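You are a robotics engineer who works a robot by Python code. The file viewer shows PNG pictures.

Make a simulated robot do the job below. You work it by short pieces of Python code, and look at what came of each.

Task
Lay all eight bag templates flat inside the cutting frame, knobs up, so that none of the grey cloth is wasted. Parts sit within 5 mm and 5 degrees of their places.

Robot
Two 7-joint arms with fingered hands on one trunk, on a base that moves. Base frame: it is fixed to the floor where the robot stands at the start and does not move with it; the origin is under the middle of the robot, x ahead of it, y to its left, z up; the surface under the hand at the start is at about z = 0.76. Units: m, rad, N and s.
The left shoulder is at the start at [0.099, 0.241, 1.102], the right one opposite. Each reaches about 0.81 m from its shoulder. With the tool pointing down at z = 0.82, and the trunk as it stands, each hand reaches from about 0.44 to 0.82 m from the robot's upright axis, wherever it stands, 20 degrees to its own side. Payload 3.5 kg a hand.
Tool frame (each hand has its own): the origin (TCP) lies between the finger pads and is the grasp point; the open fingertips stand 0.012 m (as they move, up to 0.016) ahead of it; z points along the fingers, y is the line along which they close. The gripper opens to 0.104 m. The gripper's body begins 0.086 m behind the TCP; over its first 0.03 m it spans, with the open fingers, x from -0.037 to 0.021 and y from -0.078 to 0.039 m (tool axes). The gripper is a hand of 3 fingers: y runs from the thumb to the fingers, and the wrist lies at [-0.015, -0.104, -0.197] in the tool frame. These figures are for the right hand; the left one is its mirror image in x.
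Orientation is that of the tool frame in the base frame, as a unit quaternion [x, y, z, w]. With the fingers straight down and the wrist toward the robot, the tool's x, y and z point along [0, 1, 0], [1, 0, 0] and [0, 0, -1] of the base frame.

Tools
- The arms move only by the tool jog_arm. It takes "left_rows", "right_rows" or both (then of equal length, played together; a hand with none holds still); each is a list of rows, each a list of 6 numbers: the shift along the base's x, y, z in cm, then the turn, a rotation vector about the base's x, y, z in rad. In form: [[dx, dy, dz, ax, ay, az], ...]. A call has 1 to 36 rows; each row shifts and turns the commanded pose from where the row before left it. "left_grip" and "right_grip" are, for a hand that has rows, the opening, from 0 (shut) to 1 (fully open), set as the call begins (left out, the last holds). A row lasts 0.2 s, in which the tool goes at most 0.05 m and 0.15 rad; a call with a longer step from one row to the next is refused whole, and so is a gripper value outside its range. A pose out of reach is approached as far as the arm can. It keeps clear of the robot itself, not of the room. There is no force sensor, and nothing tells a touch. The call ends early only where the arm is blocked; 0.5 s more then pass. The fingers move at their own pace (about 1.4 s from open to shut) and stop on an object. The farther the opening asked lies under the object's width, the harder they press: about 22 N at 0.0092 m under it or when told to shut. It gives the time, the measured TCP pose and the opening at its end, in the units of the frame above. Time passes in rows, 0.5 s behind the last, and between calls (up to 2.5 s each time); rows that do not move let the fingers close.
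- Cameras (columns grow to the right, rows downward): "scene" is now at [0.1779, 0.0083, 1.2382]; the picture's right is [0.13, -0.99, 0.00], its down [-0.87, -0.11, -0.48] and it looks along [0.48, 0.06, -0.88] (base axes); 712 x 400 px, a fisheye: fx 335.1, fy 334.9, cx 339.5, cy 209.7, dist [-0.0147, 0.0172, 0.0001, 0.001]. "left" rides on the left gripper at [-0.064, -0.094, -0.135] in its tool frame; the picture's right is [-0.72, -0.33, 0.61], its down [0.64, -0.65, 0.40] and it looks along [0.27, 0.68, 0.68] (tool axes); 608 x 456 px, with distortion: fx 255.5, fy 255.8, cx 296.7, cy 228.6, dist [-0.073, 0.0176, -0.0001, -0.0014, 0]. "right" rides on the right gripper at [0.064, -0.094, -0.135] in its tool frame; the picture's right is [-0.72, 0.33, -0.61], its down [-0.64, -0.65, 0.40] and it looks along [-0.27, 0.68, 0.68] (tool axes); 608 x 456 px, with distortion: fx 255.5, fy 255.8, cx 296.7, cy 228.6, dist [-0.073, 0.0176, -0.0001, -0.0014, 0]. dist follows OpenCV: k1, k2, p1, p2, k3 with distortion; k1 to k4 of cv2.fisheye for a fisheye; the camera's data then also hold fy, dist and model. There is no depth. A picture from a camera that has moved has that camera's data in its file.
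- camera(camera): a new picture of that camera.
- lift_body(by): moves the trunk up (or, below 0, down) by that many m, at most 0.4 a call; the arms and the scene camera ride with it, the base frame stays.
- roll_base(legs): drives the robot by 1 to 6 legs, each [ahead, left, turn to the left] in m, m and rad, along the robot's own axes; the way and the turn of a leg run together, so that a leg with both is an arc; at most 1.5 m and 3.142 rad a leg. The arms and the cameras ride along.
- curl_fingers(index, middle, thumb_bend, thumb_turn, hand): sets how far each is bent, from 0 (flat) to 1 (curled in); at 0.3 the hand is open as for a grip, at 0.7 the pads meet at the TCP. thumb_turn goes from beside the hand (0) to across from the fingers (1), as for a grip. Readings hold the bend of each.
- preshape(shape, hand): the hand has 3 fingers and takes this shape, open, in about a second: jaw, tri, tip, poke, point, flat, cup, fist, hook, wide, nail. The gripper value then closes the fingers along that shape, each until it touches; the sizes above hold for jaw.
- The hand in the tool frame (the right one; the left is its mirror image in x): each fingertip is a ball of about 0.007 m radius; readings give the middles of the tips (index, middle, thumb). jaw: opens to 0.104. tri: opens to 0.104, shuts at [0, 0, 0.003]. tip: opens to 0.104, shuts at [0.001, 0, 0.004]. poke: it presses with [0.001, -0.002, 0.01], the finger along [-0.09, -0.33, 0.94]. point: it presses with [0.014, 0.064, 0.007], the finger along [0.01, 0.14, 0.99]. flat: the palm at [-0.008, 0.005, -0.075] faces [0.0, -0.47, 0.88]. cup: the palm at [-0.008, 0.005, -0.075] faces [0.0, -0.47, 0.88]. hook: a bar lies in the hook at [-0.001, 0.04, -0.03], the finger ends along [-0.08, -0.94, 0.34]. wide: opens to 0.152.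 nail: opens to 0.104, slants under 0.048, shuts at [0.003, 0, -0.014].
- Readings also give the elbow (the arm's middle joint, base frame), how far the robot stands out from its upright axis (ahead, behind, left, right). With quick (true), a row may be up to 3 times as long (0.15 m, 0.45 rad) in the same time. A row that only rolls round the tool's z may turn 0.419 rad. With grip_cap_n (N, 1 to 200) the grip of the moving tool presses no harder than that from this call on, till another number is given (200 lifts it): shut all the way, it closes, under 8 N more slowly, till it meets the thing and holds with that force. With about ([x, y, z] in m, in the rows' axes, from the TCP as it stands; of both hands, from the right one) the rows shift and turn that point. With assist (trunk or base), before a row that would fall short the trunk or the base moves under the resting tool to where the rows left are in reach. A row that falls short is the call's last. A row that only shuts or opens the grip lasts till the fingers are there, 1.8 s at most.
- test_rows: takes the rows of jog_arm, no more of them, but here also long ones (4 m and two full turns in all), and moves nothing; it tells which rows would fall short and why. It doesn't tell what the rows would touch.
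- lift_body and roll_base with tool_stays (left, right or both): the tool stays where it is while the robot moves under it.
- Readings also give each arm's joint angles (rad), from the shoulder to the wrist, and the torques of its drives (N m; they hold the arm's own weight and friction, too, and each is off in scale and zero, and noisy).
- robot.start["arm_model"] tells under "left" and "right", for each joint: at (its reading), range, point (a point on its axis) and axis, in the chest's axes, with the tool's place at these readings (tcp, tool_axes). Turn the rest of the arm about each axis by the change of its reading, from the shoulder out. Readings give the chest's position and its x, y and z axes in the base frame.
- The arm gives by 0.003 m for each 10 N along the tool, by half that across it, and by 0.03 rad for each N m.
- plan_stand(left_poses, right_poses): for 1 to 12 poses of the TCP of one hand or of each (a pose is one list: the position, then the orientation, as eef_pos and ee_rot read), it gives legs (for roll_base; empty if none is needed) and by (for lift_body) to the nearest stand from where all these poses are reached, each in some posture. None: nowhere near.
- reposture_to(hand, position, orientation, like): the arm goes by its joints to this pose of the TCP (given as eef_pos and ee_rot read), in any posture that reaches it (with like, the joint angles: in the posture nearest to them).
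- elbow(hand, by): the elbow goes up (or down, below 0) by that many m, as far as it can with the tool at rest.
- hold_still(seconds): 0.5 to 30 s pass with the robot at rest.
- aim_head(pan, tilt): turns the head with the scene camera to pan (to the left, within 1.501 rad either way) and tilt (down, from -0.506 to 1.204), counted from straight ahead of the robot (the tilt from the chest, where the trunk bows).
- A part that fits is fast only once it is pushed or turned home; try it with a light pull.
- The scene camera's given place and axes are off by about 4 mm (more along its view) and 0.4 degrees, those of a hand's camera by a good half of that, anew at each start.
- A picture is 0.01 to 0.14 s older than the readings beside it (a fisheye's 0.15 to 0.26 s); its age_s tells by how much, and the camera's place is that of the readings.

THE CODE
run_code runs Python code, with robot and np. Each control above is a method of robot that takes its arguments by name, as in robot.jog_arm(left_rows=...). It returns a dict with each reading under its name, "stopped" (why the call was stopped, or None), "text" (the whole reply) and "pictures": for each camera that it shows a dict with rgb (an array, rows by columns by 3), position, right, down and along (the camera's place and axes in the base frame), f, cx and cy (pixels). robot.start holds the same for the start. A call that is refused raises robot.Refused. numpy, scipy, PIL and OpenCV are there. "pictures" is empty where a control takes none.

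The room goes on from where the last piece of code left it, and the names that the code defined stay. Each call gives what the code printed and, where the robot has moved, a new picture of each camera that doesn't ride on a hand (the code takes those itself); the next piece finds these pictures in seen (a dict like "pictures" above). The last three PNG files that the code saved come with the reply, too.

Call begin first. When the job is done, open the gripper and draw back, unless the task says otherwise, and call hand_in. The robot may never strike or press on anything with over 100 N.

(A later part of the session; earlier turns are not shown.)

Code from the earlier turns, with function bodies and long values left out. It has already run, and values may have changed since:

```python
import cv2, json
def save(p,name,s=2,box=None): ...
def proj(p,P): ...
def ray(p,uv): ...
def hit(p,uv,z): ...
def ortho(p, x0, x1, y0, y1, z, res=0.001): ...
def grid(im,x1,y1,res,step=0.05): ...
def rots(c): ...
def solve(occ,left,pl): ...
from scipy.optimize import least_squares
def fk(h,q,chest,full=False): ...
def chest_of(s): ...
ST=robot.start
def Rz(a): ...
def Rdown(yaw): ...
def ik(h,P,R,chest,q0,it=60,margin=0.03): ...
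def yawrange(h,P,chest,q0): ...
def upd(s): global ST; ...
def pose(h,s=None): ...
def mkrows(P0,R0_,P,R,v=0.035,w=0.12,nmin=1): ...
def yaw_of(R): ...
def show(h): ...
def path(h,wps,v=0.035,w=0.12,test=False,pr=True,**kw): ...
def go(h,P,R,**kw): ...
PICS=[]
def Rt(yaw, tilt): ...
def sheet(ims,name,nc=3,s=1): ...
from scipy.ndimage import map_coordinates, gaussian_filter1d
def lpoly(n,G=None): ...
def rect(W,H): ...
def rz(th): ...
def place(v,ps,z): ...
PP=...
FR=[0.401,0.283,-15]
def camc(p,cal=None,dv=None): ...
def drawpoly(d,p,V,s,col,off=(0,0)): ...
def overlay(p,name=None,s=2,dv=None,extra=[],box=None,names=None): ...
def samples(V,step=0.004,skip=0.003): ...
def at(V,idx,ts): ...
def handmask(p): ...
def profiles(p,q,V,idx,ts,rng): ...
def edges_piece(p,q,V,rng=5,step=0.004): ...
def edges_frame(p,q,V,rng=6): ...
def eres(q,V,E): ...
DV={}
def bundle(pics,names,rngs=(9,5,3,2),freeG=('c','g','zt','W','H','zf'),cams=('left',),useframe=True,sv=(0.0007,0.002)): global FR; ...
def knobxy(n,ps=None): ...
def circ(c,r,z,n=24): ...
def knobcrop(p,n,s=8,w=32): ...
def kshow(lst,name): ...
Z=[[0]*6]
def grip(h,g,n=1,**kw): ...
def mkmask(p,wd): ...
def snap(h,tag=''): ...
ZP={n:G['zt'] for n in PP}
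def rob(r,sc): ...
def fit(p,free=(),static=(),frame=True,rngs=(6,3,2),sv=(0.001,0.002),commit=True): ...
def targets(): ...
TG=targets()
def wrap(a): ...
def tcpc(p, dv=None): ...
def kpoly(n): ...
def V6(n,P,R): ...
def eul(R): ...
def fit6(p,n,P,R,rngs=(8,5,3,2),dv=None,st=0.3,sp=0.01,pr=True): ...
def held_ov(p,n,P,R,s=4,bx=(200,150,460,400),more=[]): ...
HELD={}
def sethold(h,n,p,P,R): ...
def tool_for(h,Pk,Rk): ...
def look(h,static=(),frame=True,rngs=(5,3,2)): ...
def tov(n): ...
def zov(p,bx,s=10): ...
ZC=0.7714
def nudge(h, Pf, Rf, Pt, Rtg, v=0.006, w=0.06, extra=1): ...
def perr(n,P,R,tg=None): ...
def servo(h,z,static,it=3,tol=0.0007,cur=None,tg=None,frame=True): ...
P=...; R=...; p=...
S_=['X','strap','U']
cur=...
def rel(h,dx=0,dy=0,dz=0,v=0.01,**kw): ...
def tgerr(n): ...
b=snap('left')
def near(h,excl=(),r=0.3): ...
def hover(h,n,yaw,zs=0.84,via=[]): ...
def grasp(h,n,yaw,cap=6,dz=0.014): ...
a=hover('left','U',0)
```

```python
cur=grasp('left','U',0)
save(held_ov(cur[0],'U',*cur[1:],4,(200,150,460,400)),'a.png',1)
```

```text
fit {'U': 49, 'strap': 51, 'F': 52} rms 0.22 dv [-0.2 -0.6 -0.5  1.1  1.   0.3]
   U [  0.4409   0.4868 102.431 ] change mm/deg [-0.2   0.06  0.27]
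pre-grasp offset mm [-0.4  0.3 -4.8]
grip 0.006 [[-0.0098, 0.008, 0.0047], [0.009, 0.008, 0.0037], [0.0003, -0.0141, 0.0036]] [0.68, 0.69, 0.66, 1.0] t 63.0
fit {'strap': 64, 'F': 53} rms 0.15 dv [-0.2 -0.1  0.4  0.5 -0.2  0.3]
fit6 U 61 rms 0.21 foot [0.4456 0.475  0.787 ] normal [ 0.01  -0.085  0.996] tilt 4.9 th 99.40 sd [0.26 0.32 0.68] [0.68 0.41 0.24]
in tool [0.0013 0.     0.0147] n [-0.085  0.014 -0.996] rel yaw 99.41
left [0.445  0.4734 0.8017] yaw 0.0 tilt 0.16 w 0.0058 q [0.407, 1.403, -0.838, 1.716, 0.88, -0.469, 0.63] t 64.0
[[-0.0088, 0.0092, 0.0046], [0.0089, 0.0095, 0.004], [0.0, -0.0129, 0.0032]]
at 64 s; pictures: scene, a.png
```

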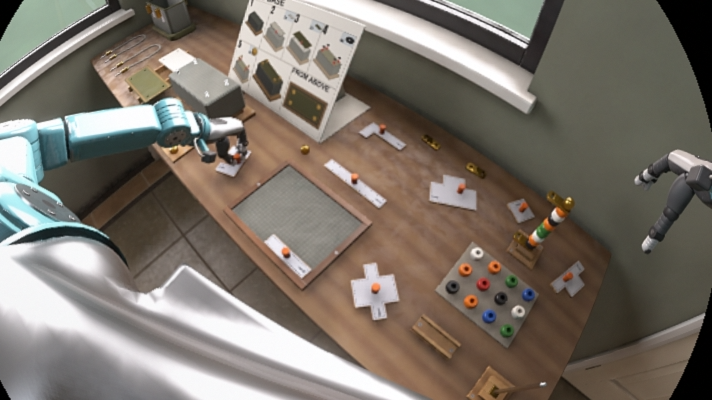

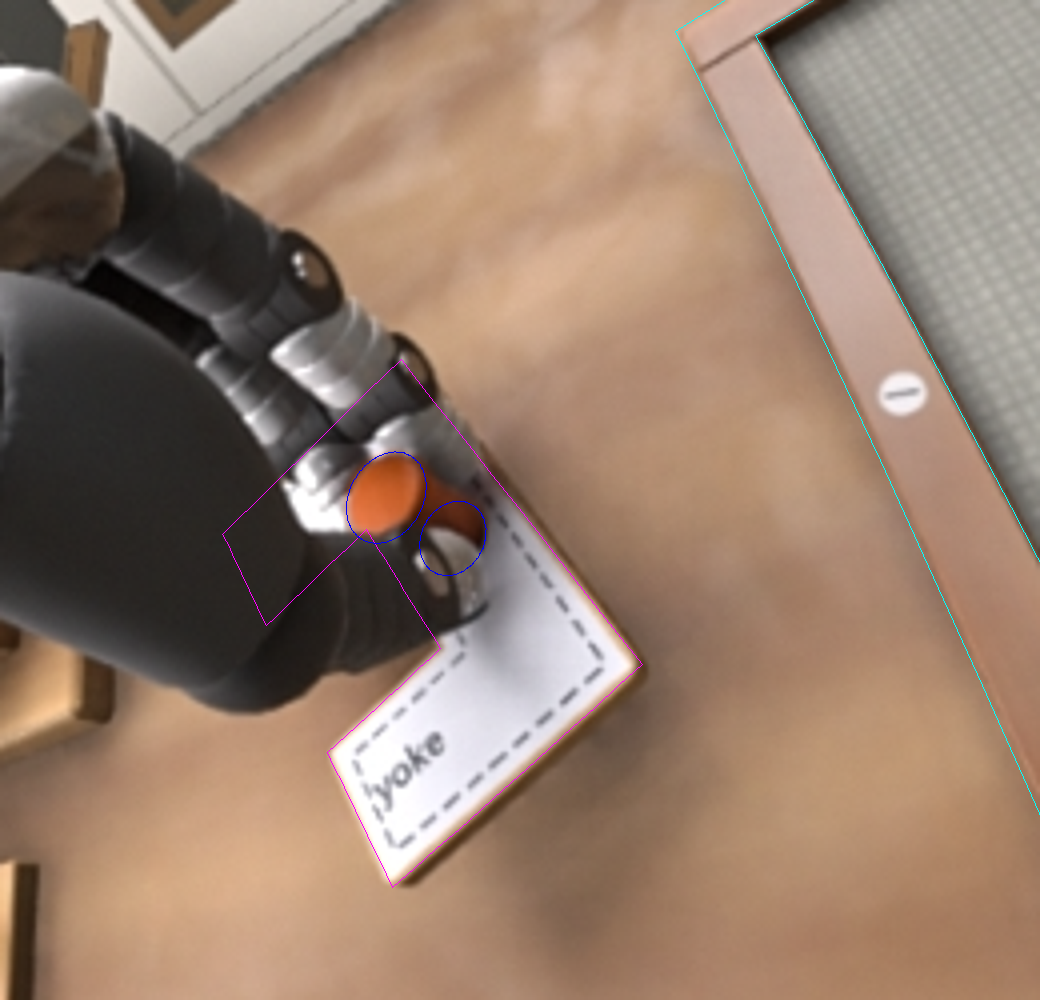

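```python
def carry(h,tg=None,zf=0.80,zs=0.835,via=[]):
    n=HELD[h][0];tg=TG[n] if tg is None else tg
    P,R=pose(h);P2,R2=tool_for(h,[*knobxy(n,tg),zf],rz(tg[2]))
    wp=[([P[0],P[1],max(zs,P[2])],R)]+via+[([P2[0],P2[1],zs],R2),(P2,R2)]
    tx=path(h,wp,v=0.03,test=True)
    if not tx.startswith('every'): print(tx);return None
    path(h,wp,v=0.02,w=0.08)
    return True
if carry('left',zf=0.795):
    S_=['X','strap','welt']
    cur=look('left',S_);perr('U',*cur[1:])
    cur=servo('left',0.780,S_,it=3,tol=0.0009,cur=cur)
    save(held_ov(cur[0],'U',*cur[1:],4,(200,150,460,400)),'a.png',1)
```

```text
left [0.3563 0.1946 0.8082] yaw -23.8 tilt 4.98 w 0.0062 q [0.4, 1.094, -0.969, 2.306, 0.374, -0.918, 0.857] t 68.2
   err mm [ 0.6  1.9 -1.5] deg 0.33
fit {'X': 110, 'strap': 5, 'welt': 69, 'F': 43} rms 0.35 dv [-0.4 -1.4 -0.3  0.4  0.4 -0.2]
fit6 U 56 rms 0.28 foot [0.356  0.1931 0.7954] normal [0.024 0.032 0.999] tilt 2.3 th 73.42 sd [0.51 0.23 0.89] [0.72 0.63 0.33]
in tool [ 0.0004 -0.0007  0.0139] n [-0.048  0.017 -0.999] rel yaw 97.29
  ERR up -0.07 left 0.40 mm, th -2.02, max corner 1.88 mm, z 21.9..25.0
fit {'X': 110, 'strap': 11, 'welt': 70, 'F': 42} rms 0.37 dv [ 0.4 -0.4  0.1 -0.3  1.4  0.6]
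fit6 U 54 rms 0.17 foot [0.3532 0.1913 0.7826] normal [ 0.014 -0.002  1.   ] tilt 0.8 th 75.25 sd [0.48 0.26 0.83] [0.65 0.54 0.28]
in tool [-0.0001 -0.0004  0.0116] n [-0.04   0.03  -0.999] rel yaw 96.88
  ERR up -2.31 left -2.12 mm, th -0.19, max corner 2.35 mm, z 10.6..11.8
fit {'X': 110, 'strap': 13, 'welt': 68, 'F': 42} rms 0.35 dv [ 0.   0.2  0.9 -0.4  0.7  1.3]
fit6 U 55 rms 0.18 foot [0.356  0.1939 0.7786] normal [-0.008 -0.009  1.   ] tilt 0.7 th 75.44 sd [0.5  0.27 0.84] [0.67 0.56 0.29]
in tool [-0.0006 -0.0006  0.0108] n [-0.051  0.023 -0.998] rel yaw 96.90
  ERR up -0.28 left 1.14 mm, th 0.01, max corner 1.15 mm, z 6.8..7.8
fit {'X': 110, 'strap': 13, 'welt': 67, 'F': 38} rms 0.37 dv [ 0.  -0.3 -0.7  0.3  1.2  1.8]
fit6 U 55 rms 0.17 foot [0.3564 0.1922 0.7793] normal [0.003 0.009 1.   ] tilt 0.6 th 75.39 sd [0.5  0.26 0.83] [0.64 0.56 0.29]
in tool [ 0.0005 -0.      0.0124] n [-0.043  0.028 -0.999] rel yaw 96.92
  ERR up 0.60 left -0.40 mm, th -0.04, max corner 0.63 mm, z 7.5..8.1
at 70 s; pictures: scene, a.png
```

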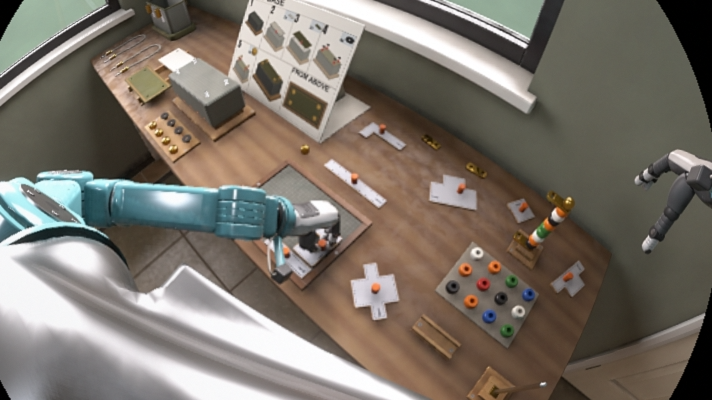

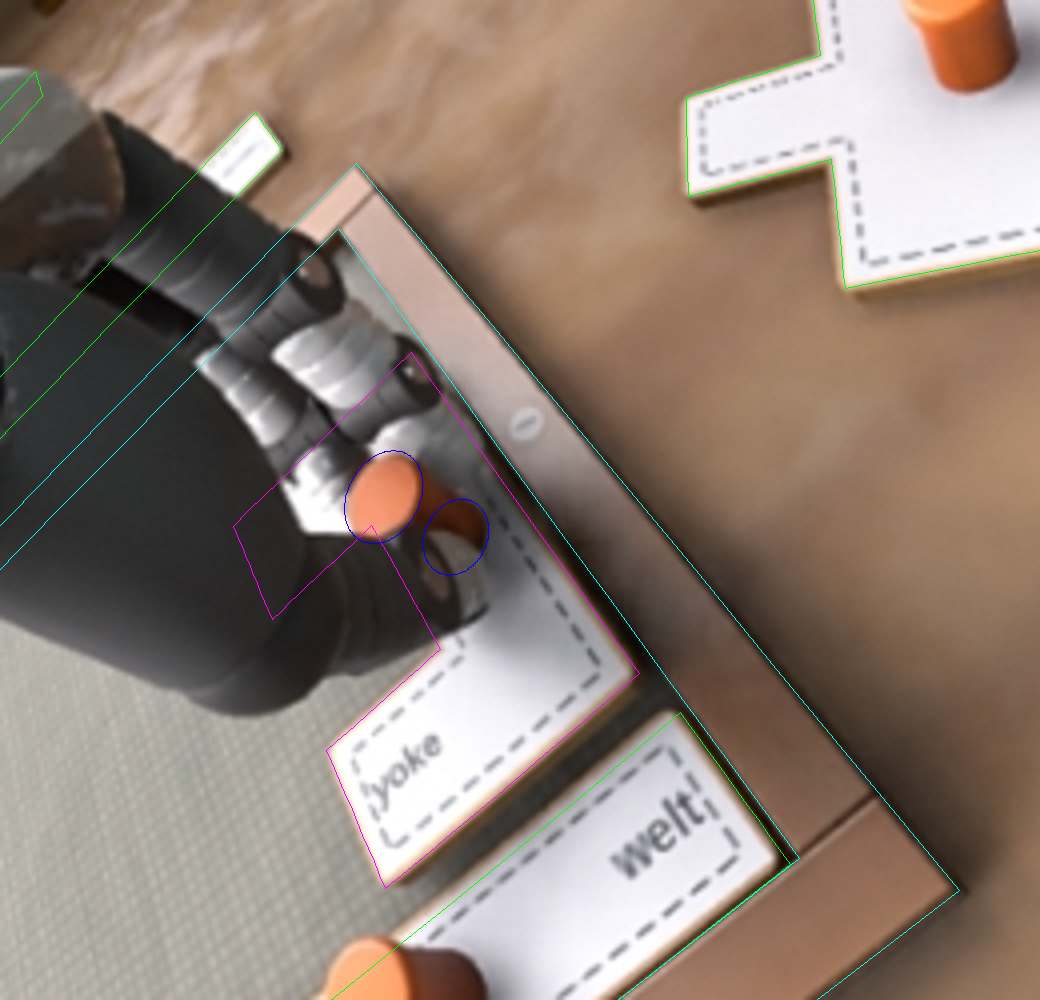

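```python
_ov=overlay
def overlay(p,name=None,s=2,dv=None,extra=[],box=None,names=None):
    ex=[(place(lpoly(n),PP[n],ZP[n]),(0,255,0)) for n in (PP if names is None else names)]
    return _ov(p,name,s,dv,ex+list(extra),box,[])
Z0={'left':0.0145,'right':0.014}
def fit6(p,n,P,R,rngs=(8,5,3,2),dv=None,st=0.3,sp=0.01,pr=True,sz=0.0005):
    q=camc(p,dv=DV.get(p['id']) if dv is None else dv);P=np.array(P,float);Pi=P.copy();Ri=R.copy();x=np.zeros(6);tp,tR=tcpc(p)
    for rng in rngs:
        E=edges_piece(p,q,V6(n,P,R),rng,0.002)
        f=lambda x:np.r_[rob(eres(q,V6(n,Pi+x[:3],cv2.Rodrigues(x[3:])[0]@Ri),E),0.5 if rng<4 else 1.5),x[:3]/sp,x[3:]/st,((Pi+x[:3]-tp)@tR[:,2]-Z0[p['cam']])/sz]
        sol=least_squares(f,x,x_scale='jac');x=sol.x;P=Pi+x[:3];R=cv2.Rodrigues(x[3:])[0]@Ri
    if pr: print('fit6',n,len(E),'rms %.2f'%np.sqrt(np.mean(sol.fun**2)),'foot',np.round(P,4),'normal',np.round(R[:,2],3),'tilt %.1f'%np.degrees(np.arccos(R[2,2])),'th %.2f'%np.degrees(np.arctan2(R[1,0],R[0,0])))
    return P,R
cur=look('left',S_);perr('U',*cur[1:])
cur=servo('left',0.7785,S_,it=2,tol=0.0011,cur=cur)
if perr('U',*cur[1:])<0.0015:
    cur=servo('left',ZC,S_,it=1,cur=cur)
show('left')
save(held_ov(cur[0],'U',*cur[1:],4,(200,150,460,400)),'a.png',1)
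```

```text
fit {'X': 110, 'strap': 13, 'welt': 67, 'F': 38} rms 0.35 dv [ 0.  -0.3 -0.7  0.3  1.1  1.7]
fit6 U 57 rms 0.22 foot [0.3578 0.1929 0.7772] normal [-0.02  -0.028  0.999] tilt 1.9 th 76.18
in tool [0.0018 0.0009 0.0144] n [-0.086  0.02  -0.996] rel yaw 97.65
  ERR up 1.70 left 0.63 mm, th 0.74, max corner 1.87 mm, z 4.9..7.6
fit {'X': 110, 'strap': 9, 'welt': 68, 'F': 33} rms 0.39 dv [ 0.1  0.2 -0.1 -0.3  1.   1. ]
fit6 U 57 rms 0.19 foot [0.3555 0.1916 0.7796] normal [0.01  0.038 0.999] tilt 2.3 th 79.52
in tool [0.0009 0.0016 0.0144] n [-0.045  0.017 -0.999] rel yaw 101.94
  ERR up -0.16 left -1.27 mm, th 4.08, max corner 4.31 mm, z 6.4..8.8
fit {'X': 110, 'welt': 66, 'F': 41} rms 0.39 dv [-0.3 -0.8 -0.2  0.5  0.4  1.9]
fit6 U 58 rms 0.20 foot [0.3557 0.1929 0.7798] normal [-0.001  0.011  1.   ] tilt 0.6 th 75.30
in tool [-0.     -0.0006  0.0144] n [-0.034  0.009 -0.999] rel yaw 102.06
  ERR up -0.31 left 0.10 mm, th -0.13, max corner 0.34 mm, z 7.8..8.7
  ERR up -0.31 left 0.10 mm, th -0.13, max corner 0.34 mm, z 7.8..8.7
fit {'X': 110, 'welt': 65, 'F': 39} rms 0.39 dv [ 0.   0.  -0.6  0.6  0.8  1.5]
fit6 U 57 rms 0.26 foot [0.357  0.1939 0.7696] normal [-0.037 -0.028  0.999] tilt 2.6 th 75.47
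in tool [0.0014 0.0014 0.0144] n [-0.08  -0.015 -0.997] rel yaw 101.66
  ERR up 0.68 left 1.41 mm, th 0.03, max corner 1.44 mm, z -3.5..0.9
left [0.3557 0.1939 0.7837] yaw -26.1 tilt 2.28 w 0.0038 q [0.405, 1.059, -1.03, 2.244, 0.3, -0.89, 0.829] t 72.5
at 73 s; pictures: scene, a.png
```

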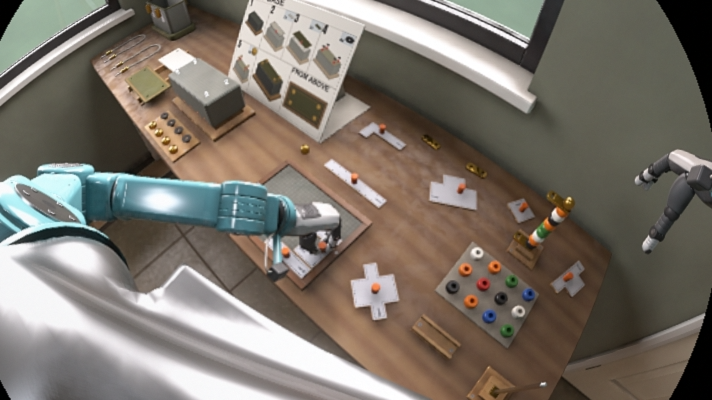

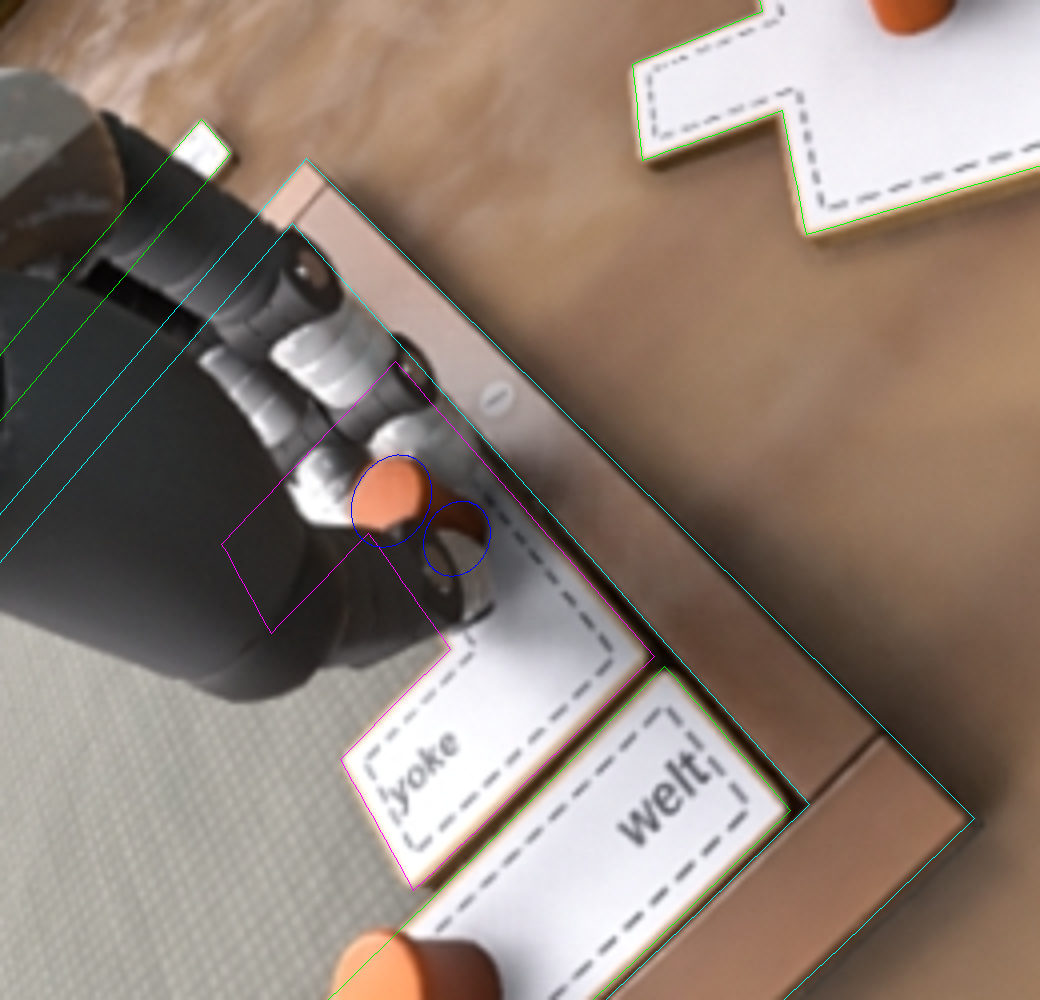

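```python
def edges_piece(p,q,V,rng=5,step=0.004):
    idx,ts=samples(V,step);uv,nn,ok,s,pr,sc,fc=profiles(p,q,V,idx,ts,rng)
    B=pr[...,2];g=-gaussian_filter1d(B,2,axis=1,order=1)*4
    sat=(pr[...,0]-pr[...,2])/(pr[...,0]+10);out=[]
    X=at(V,idx,ts);E=V[(idx+1)%len(V)]-V[idx]
    side=np.abs(((proj(q,X-[0,0,0.005])-uv)*nn).sum(1))*(fc>0)
    for i in np.where(ok)[0]:
        best=None
        for j in range(16,len(s)-16):
            if g[i,j]>8 and g[i,j]>=g[i,j-1] and g[i,j]>g[i,j+1]:
                ins=B[i,j-12:j-3].max();lo=B[i,j+2:j+12].min();ous=B[i,j+5:j+15].max()
                if sat[i,j-14:j-4].min()>0.12 or ins<100: continue
                gap=ous>0.8*ins
                if gap and not(lo<0.62*ins and sat[i,j:j+10].max()>0.15): continue
                if pr[i,j+5:j+15,0].max()>235 and sat[i,j+5:j+15].max()>0.55 and fc[i]<0: continue
                scr=ins-lo-3*abs(s[j])
                if best is None or scr>best[0]: best=(scr,j,ins,lo)
        if best:
            _,j,ins,lo=best
            if side[i]>1.2: lo=max(lo,0.42*ins)
            th=(ins+lo)/2;k=j-12+np.argmax(B[i,j-12:j-3])
            while k<len(s)-2 and B[i,k+1]>th:k+=1
            if B[i,k]<=B[i,k+1]: continue
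            d=(B[i,k]-th)/(B[i,k]-B[i,k+1]);out.append((idx[i],ts[i],*(uv[i]+nn[i]*(s[k]+0.25*d)),*nn[i]))
    return np.array(out).reshape(-1,6)
PP['U']=list(TG['U']);ZP['U']=ZC
p=snap('left');fit(p,['U'],S_);tgerr('U')
overlay(p,'a.png',5,DV[p['id']],box=(250,220,430,420));
```

```text
fit {'U': 42, 'X': 110, 'welt': 66, 'F': 37} rms 0.31 dv [ 0.3 -0.1 -0.8  0.5  0.7  2.1]
   U [ 0.36    0.2076 75.6529] change mm/deg [0.54 1.35 0.22]
  ERR up 0.24 left 1.44 mm, th 0.22, max corner 1.60 mm, z 0.0..0.0
at 73 s; pictures: a.png
```

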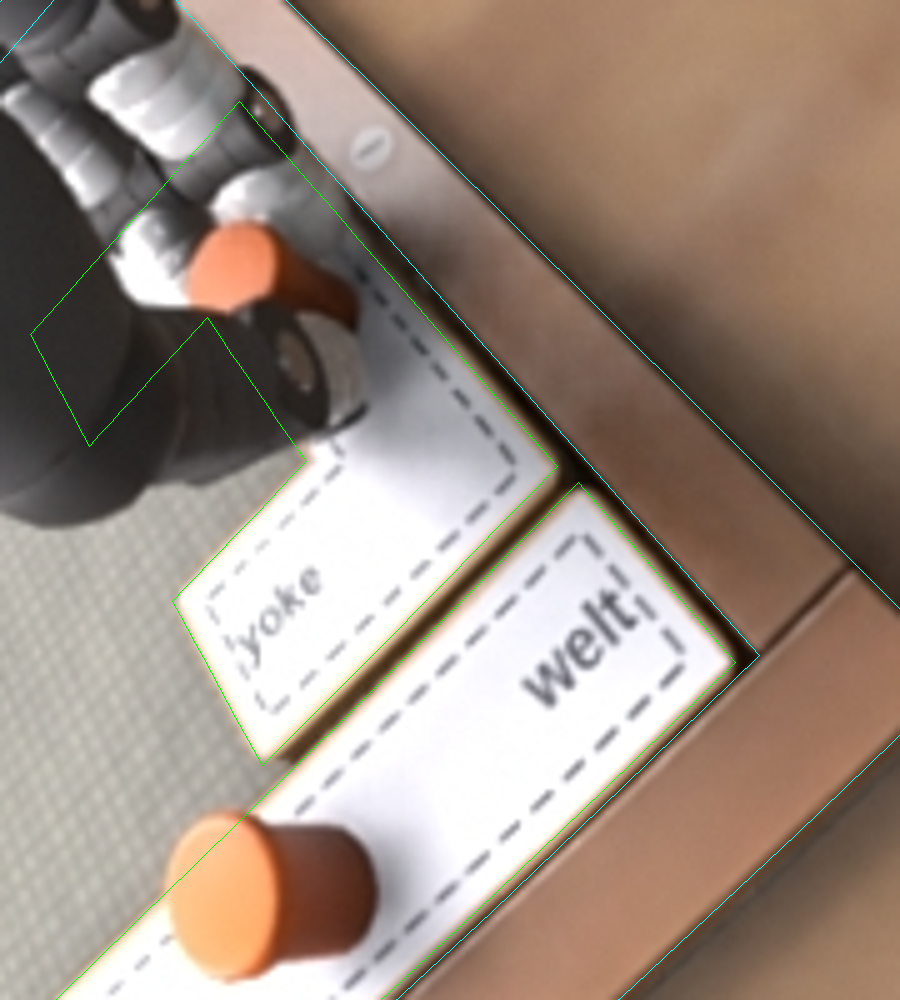

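```python
def flat(h,n,static):
    p=snap(h);fit(p,[n],static,rngs=(4,3,2));tgerr(n);return p
def slide(h,n,static,bias=(0,0),dz=0.0):
    k=knobxy(n,TG[n])+(rz(FR[2])@np.r_[bias,0])[:2]
    nudge(h,np.r_[knobxy(n),ZC],rz(PP[n][2]),[*k,ZC+dz],rz(TG[n][2]))
    return flat(h,n,static)
def release(h,n,static,up=0.035):
    grip(h,0.15);grip(h,0.3);HELD.pop(h,None)
    rel(h,dz=up)
    return flat(h,n,static)
p=slide('left','U',S_,(-0.0004,-0.0004),0.0004)
a=release('left','U',S_)
overlay(a,'a.png',2.5,DV[a['id']]);
```

```text
fit {'U': 42, 'X': 110, 'welt': 64, 'F': 38} rms 0.30 dv [ 0.6 -0.8 -1.1  0.4  0.8  2.8]
   U [ 0.3591  0.2058 76.149 ] change mm/deg [-0.93 -1.86  0.5 ]
  ERR up -0.08 left -0.60 mm, th 0.72, max corner 1.11 mm, z 0.0..0.0
grip 0.0137 [[-0.0092, 0.0146, 0.0034], [0.0087, 0.0146, 0.0039], [0.0002, -0.0166, 0.0044]] [0.63, 0.64, 0.65, 1.0] t 74.4
grip 0.031 [[-0.0078, 0.0218, 0.0035], [0.0092, 0.0234, 0.0037], [-0.0003, -0.0231, 0.0029]] [0.58, 0.58, 0.57, 1.0] t 75.4
fit {'U': 64, 'X': 110, 'welt': 71, 'F': 43} rms 0.28 dv [ 0.4 -0.9 -1.   1.8  1.3  0.8]
   U [ 0.3587  0.2057 75.3769] change mm/deg [-0.39 -0.07 -0.77]
  ERR up -0.63 left -0.76 mm, th -0.06, max corner 0.80 mm, z 0.0..0.0
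at 77 s; pictures: scene, a.png
```

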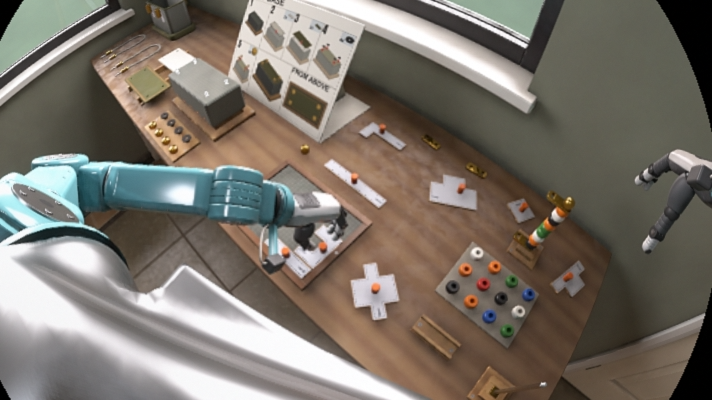

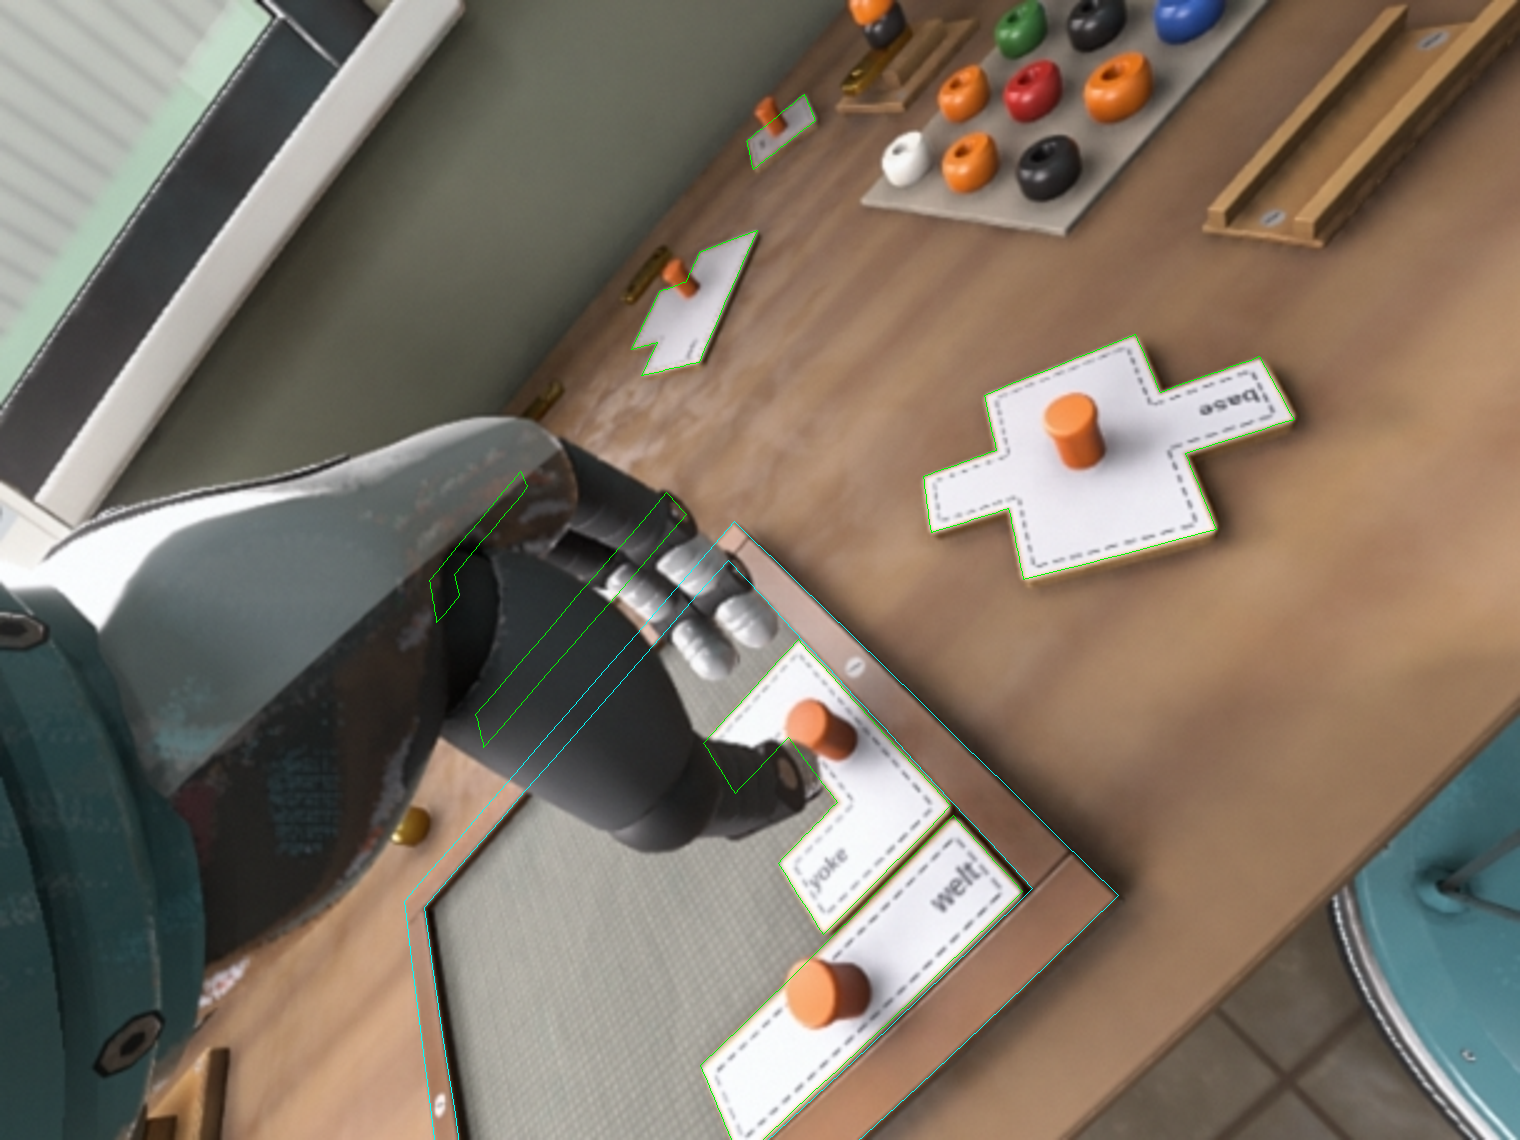

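```python
print(go('left',[*knobxy('X'),0.83],Rt(-55,0),test=True))
a=hover('left','X',-55,zs=0.83);overlay(a,'a.png',2,DV[a['id']]);
```

```text
every row is in reach
left fingertips at the last pose, as now bent (base frame): [[0.339, 0.046, 0.825], [0.353, 0.055, 0.825], [0.319, 0.088, 0.826]]
grip 0.0382 [[-0.0079, 0.0275, 0.0041], [0.0082, 0.0269, 0.0036], [0.0001, -0.0274, 0.0028]] [0.54, 0.55, 0.55, 1.0] t 77.2
left [0.3329 0.0698 0.812 ] yaw -54.8 tilt 0.41 w 0.0391 q [0.634, 0.754, -1.197, 2.248, 0.499, -1.066, 0.393] t 78.9
   err mm [1.6 0.9 0.4] deg 0.45
fit {'X': 83, 'strap': 74, 'U': 21, 'F': 19} rms 0.22 dv [ 0.7 -0.3 -0.1  0.6  0.8 -1.2]
   X [ 0.3321  0.0694 36.7044] change mm/deg [ 0.77  0.49 -0.04]
at 79 s; pictures: scene, a.png
```

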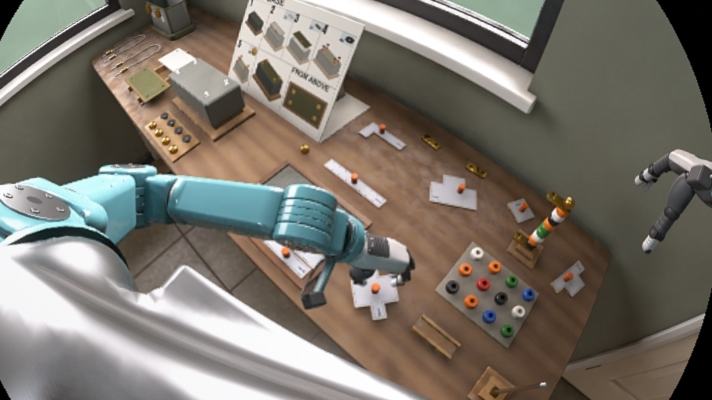

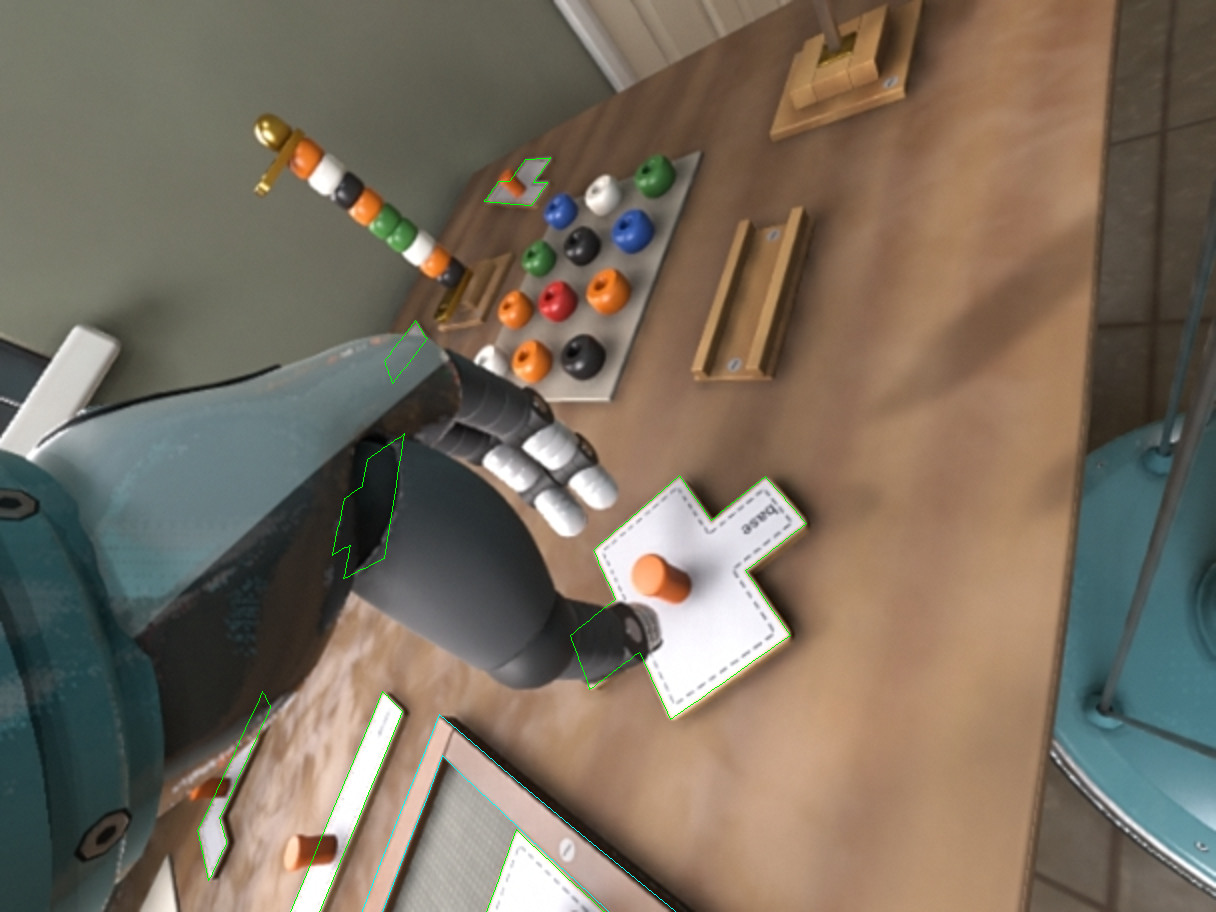

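```python
Z0['left']=0.014
cur=grasp('left','X',-55,cap=10)
if cur[1] is not None:
    upd(robot.hold_still(seconds=2));cur=look('left',['strap','U']);print(ST['left_grip_width'],ST['left_fingertips'])
    save(held_ov(cur[0],'X',*cur[1:],4,(200,150,460,400)),'a.png',1)
```

```text
fit {'X': 67, 'strap': 58, 'U': 16, 'F': 22} rms 0.30 dv [-0.3  0.4 -0.6 -0.2  0.5 -0.4]
   X [ 0.3324  0.0696 36.9584] change mm/deg [0.38 0.26 0.25]
pre-grasp offset mm [ 0.2  0.4 -2.4]
grip 0.0035 [[-0.0103, 0.0103, 0.0053], [0.0088, 0.0062, 0.0032], [0.0003, -0.0101, 0.0027]] [0.66, 0.7, 0.67, 1.0] t 82.4
fit {'strap': 70, 'U': 17, 'F': 22} rms 0.22 dv [ 0.   0.5  0.2 -0.3  1.2 -0. ]
fit6 X 99 rms 0.42 foot [0.3356 0.0668 0.7846] normal [ 0.015 -0.027  1.   ] tilt 1.8 th 34.67
in tool [0.0012 0.0027 0.0133] n [-0.001  0.035 -0.999] rel yaw 89.88
left [0.333  0.0679 0.7984] yaw -55.2 tilt 0.32 w 0.0032 q [0.635, 0.749, -1.227, 2.21, 0.489, -1.023, 0.386] t 83.4
[[-0.0089, 0.01, 0.0048], [0.0088, 0.0062, 0.0032], [-0.0004, -0.0122, 0.0027]]
fit {'strap': 70, 'U': 17, 'F': 19} rms 0.18 dv [ 0.   0.5  0.2 -0.3  1.1  0.1]
fit6 X 99 rms 0.42 foot [0.3356 0.067  0.7843] normal [ 0.01  -0.018  1.   ] tilt 1.2 th 34.11
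in tool [0.0016 0.0026 0.0133] n [-0.001  0.022 -1.   ] rel yaw 89.44
0.0035 [[-0.0093, 0.0085, 0.005], [0.0088, 0.0062, 0.0032], [-0.0004, -0.0122, 0.0027]]
at 85 s; pictures: scene, a.png
```

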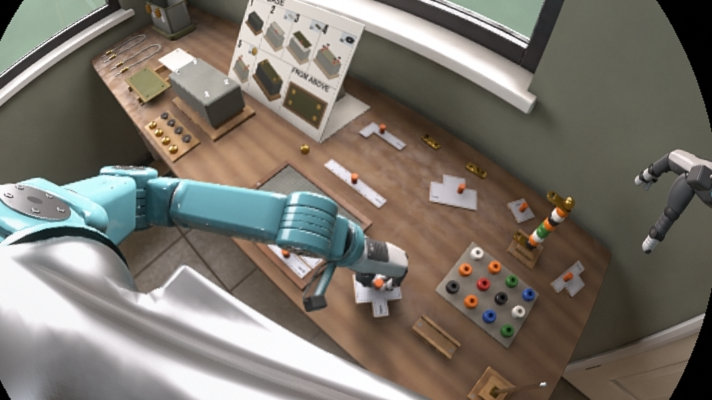

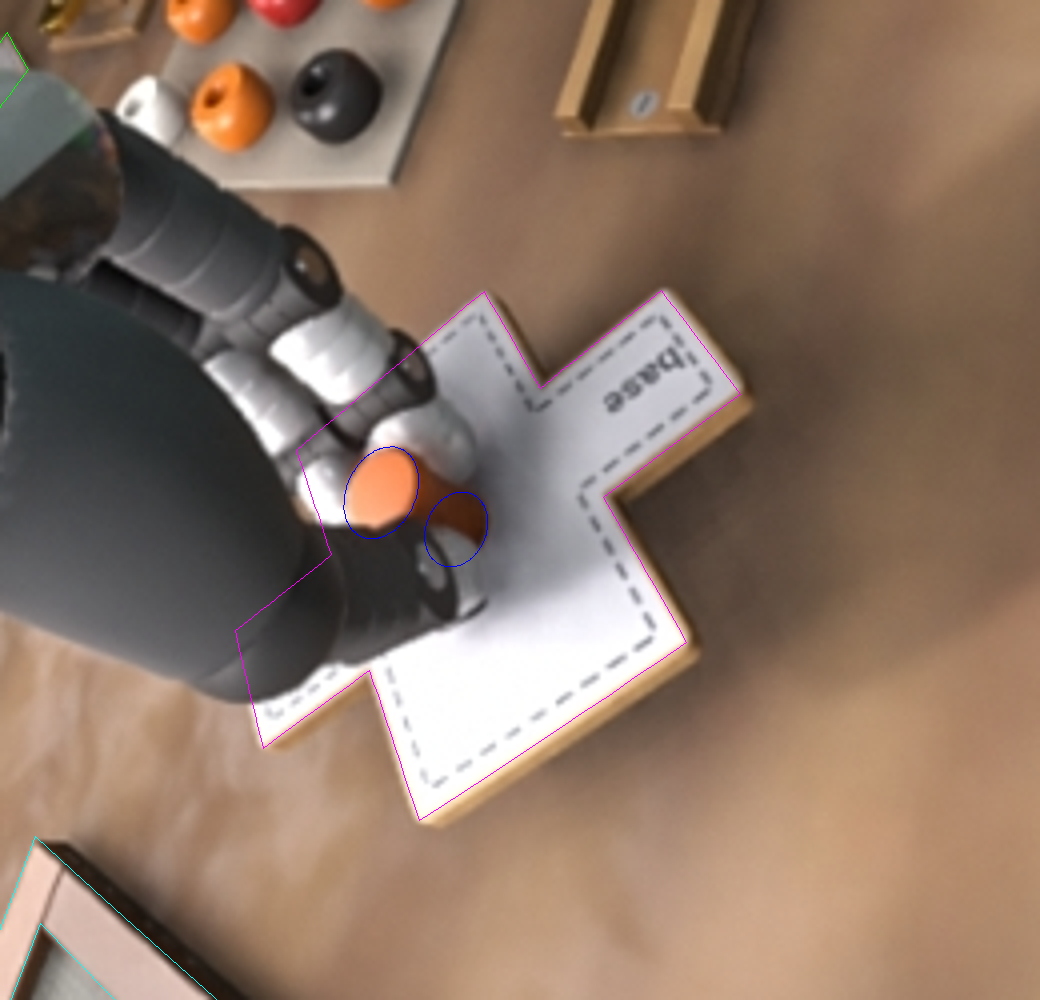

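```python
P,R=fit6(cur[0],'X',cur[1],cur[2],rngs=(3,2,2),sz=0.005);sethold('left','X',cur[0],P,R)
Z0['left']=(HELD['left'][1][2]+0.012)/2;print(Z0)
if carry('left',zf=0.80):
    S_=['strap','welt','U']
    cur=look('left',S_);perr('X',*cur[1:])
    cur=servo('left',0.781,S_,it=3,tol=0.001,cur=cur)
    save(held_ov(cur[0],'X',*cur[1:],4,(200,170,460,420)),'a.png',1)
```

```text
fit6 X 101 rms 0.31 foot [0.334  0.0678 0.7867] normal [ 0.039 -0.029  0.999] tilt 2.8 th 34.39
in tool [0.0007 0.0011 0.011 ] n [ 0.016  0.047 -0.999] rel yaw 89.72
{'left': np.float64(0.011495593421005102), 'right': 0.014}
left [0.3698 0.2614 0.8116] yaw -14.1 tilt 2.96 w 0.003 q [0.34, 1.239, -0.934, 2.316, 0.209, -0.908, 1.065] t 88.6
   err mm [-2.   1.3  0.7] deg 0.26
fit {'strap': 68, 'welt': 79, 'U': 83, 'F': 73} rms 0.37 dv [-0.5 -0.6 -0.3 -1.1  1.6  0.9]
fit6 X 89 rms 0.30 foot [0.3712 0.2604 0.8003] normal [ 0.012 -0.009  1.   ] tilt 0.8 th 77.20
in tool [-0.0006  0.001   0.0119] n [ 0.009  0.061 -0.998] rel yaw 91.29
  ERR up -2.21 left -0.69 mm, th 1.76, max corner 3.91 mm, z 28.2..29.6
fit {'strap': 66, 'welt': 77, 'U': 87, 'F': 84} rms 0.37 dv [-0.1  0.4 -0.6 -0.6  2.7  0.8]
fit6 X 92 rms 0.22 foot [0.3761 0.2612 0.7794] normal [-0.008 -0.002  1.   ] tilt 0.5 th 75.70
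in tool [-0.0002  0.0034  0.0115] n [ 0.002  0.055 -0.998] rel yaw 91.55
  ERR up 2.26 left 1.36 mm, th 0.27, max corner 2.52 mm, z 7.6..8.4
fit {'strap': 64, 'welt': 77, 'U': 82, 'F': 83} rms 0.37 dv [-0.2  0.2 -0.8 -1.2  1.6  0.2]
fit6 X 92 rms 0.21 foot [0.3731 0.2597 0.7819] normal [0.002 0.004 1.   ] tilt 0.2 th 75.24
in tool [-0.0015  0.001   0.0115] n [ 0.005  0.057 -0.998] rel yaw 91.77
  ERR up -0.23 left -0.85 mm, th -0.19, max corner 0.99 mm, z 10.2..10.7
at 90 s; pictures: scene, a.png
```

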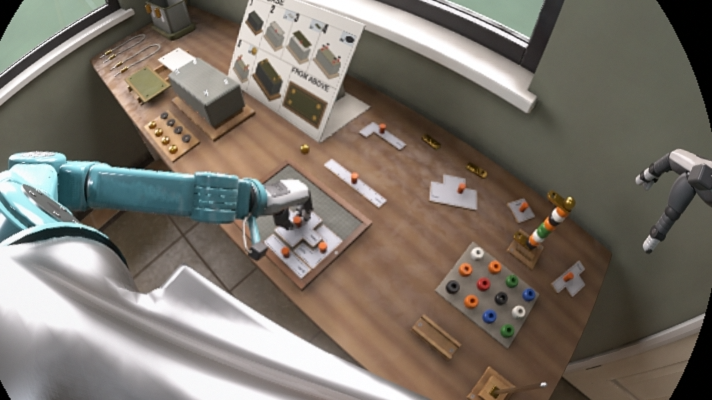

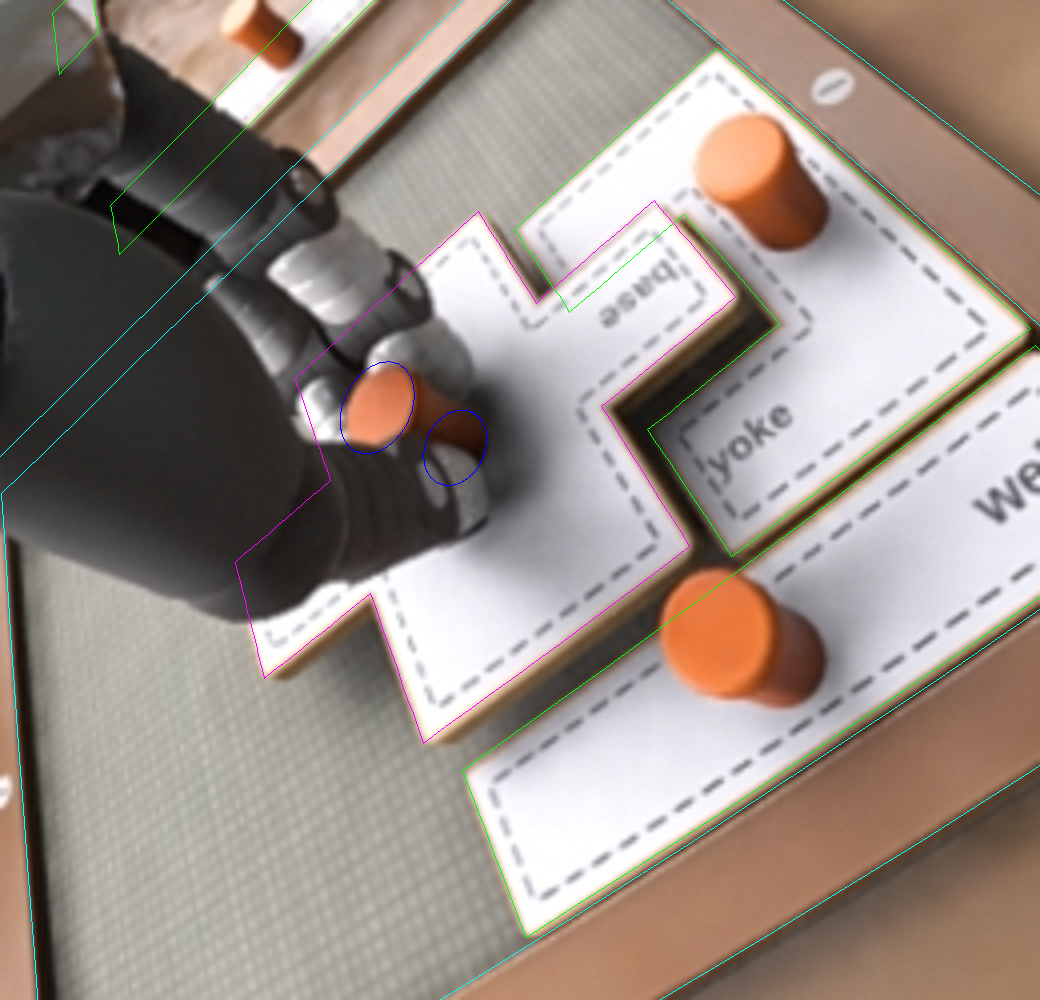

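```python
def lower(h,static,cur,tol=0.0012,zl=0.778):
    n=HELD[h][0]
    cur=servo(h,zl,static,it=4,tol=tol,cur=cur)
    if perr(n,*cur[1:])>0.0015: print('not lined up');return cur,False
    nudge(h,cur[1],cur[2],[*knobxy(n,TG[n]),ZC+0.0003],rz(TG[n][2]),v=0.003)
    cur=look(h,static);perr(n,*cur[1:]);show(h)
    PP[n]=list(TG[n]);ZP[n]=ZC;fit(cur[0],[n],static,rngs=(4,3,2));tgerr(n)
    return cur,True
cur,ok=lower('left',S_,cur)
overlay(cur[0],'a.png',4,DV[cur[0]['id']],box=(200,170,460,420));
```

```text
fit {'strap': 64, 'welt': 78, 'U': 86, 'F': 82} rms 0.36 dv [-0.5 -0.1 -0.2 -0.4  1.9  0.6]
fit6 X 93 rms 0.28 foot [0.3732 0.2599 0.7793] normal [ 0.014 -0.     1.   ] tilt 0.8 th 75.58
in tool [-0.0014  0.0001  0.0118] n [ 0.011  0.065 -0.998] rel yaw 91.59
  ERR up -0.21 left -0.68 mm, th 0.14, max corner 0.77 mm, z 7.3..8.6
  ERR up -0.21 left -0.68 mm, th 0.14, max corner 0.77 mm, z 7.3..8.6
fit {'strap': 57, 'welt': 77, 'U': 94, 'F': 84} rms 0.33 dv [-0.2 -0.9 -0.6 -1.5  1.5 -0.2]
fit6 X 100 rms 0.34 foot [0.3741 0.2607 0.7725] normal [0.002 0.015 1.   ] tilt 0.9 th 73.75
in tool [-0.0003  0.      0.0117] n [ 0.029  0.064 -0.998] rel yaw 90.16
  ERR up 0.45 left 0.33 mm, th -1.69, max corner 2.07 mm, z 0.2..1.9
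left [0.3737 0.2617 0.7835] yaw -16.4 tilt 3.98 w 0.0017 q [0.297, 1.201, -0.948, 2.222, 0.133, -0.799, 1.052] t 91.8
fit {'X': 70, 'strap': 57, 'welt': 77, 'U': 93, 'F': 84} rms 0.34 dv [-0.2 -0.9 -0.7 -1.4  1.5 -0.1]
   X [ 0.3747  0.2608 74.295 ] change mm/deg [ 1.14  0.29 -1.14]
  ERR up 1.03 left 0.57 mm, th -1.14, max corner 2.12 mm, z 0.0..0.0
at 92 s; pictures: scene, a.png
```

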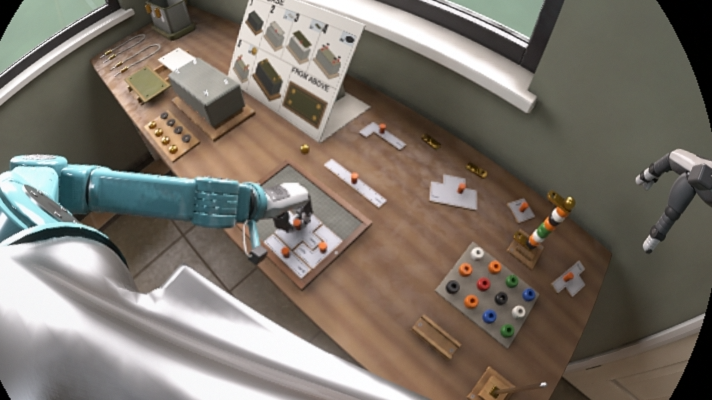

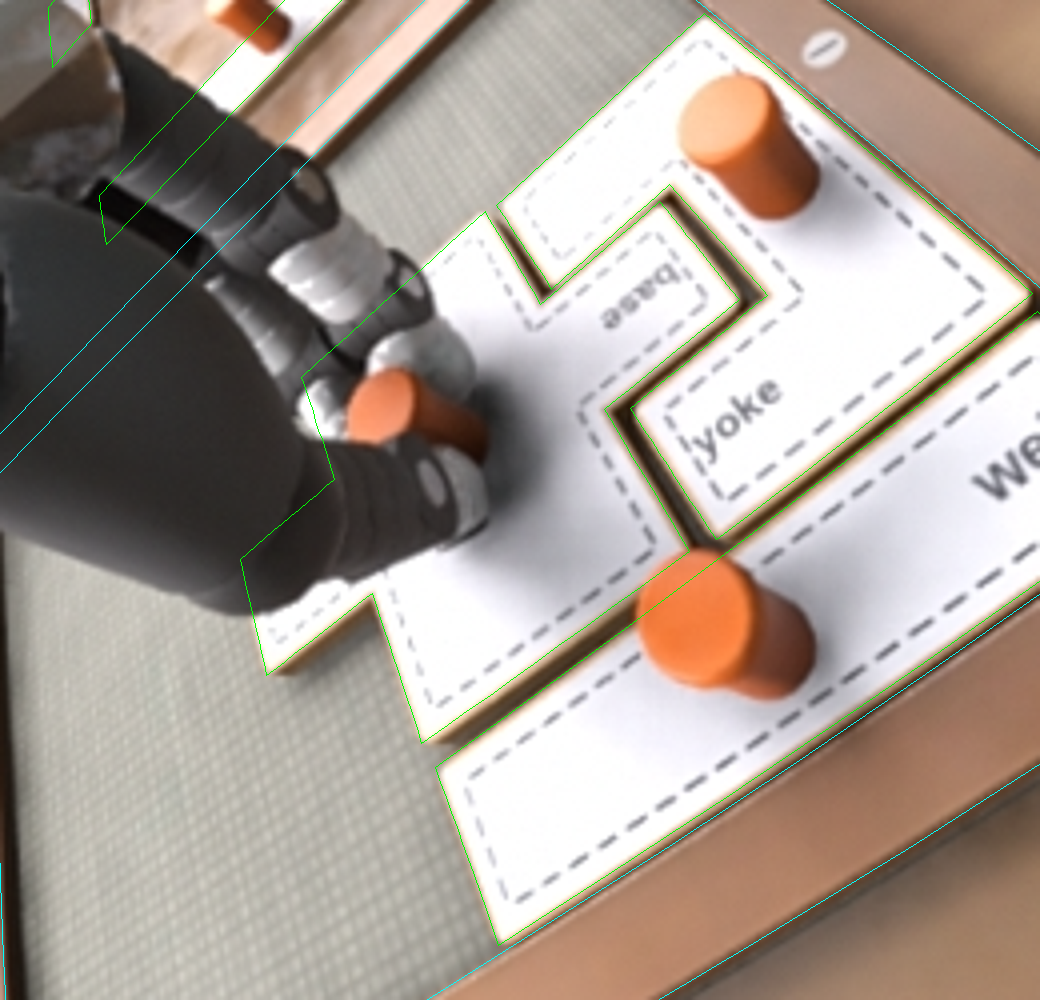

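```python
p=slide('left','X',S_,(-0.0004,-0.0003),-0.0006)
show('left')
a=release('left','X',S_)
overlay(a,'a.png',2.5,DV[a['id']]);
```

```text
fit {'X': 68, 'strap': 67, 'welt': 78, 'U': 96, 'F': 72} rms 0.34 dv [-0.6 -0.6  0.4  0.3  2.2  1.3]
   X [ 0.3736  0.2603 74.2567] change mm/deg [-1.14 -0.49 -0.04]
  ERR up 0.05 left -0.19 mm, th -1.18, max corner 1.18 mm, z 0.0..0.0
left [0.3721 0.2611 0.7841] yaw -15.1 tilt 3.98 w 0.0017 q [0.286, 1.192, -0.942, 2.227, 0.115, -0.824, 1.075] t 92.4
grip 0.0157 [[-0.0095, 0.0158, 0.005], [0.009, 0.0154, 0.0039], [-0.0007, -0.0178, 0.0038]] [0.63, 0.64, 0.63, 1.0] t 93.5
grip 0.0329 [[-0.0094, 0.0217, 0.0046], [0.0084, 0.0227, 0.0045], [0.0, -0.024, 0.0035]] [0.58, 0.58, 0.56, 1.0] t 94.3
fit {'X': 83, 'strap': 65, 'welt': 78, 'U': 96, 'F': 82} rms 0.31 dv [-1.6 -0.2 -0.9 -0.6  0.5  2.4]
   X [ 0.373   0.2598 74.304 ] change mm/deg [-0.6  -0.48  0.05]
  ERR up -0.42 left -0.80 mm, th -1.13, max corner 1.61 mm, z 0.0..0.0
at 96 s; pictures: scene, a.png
```

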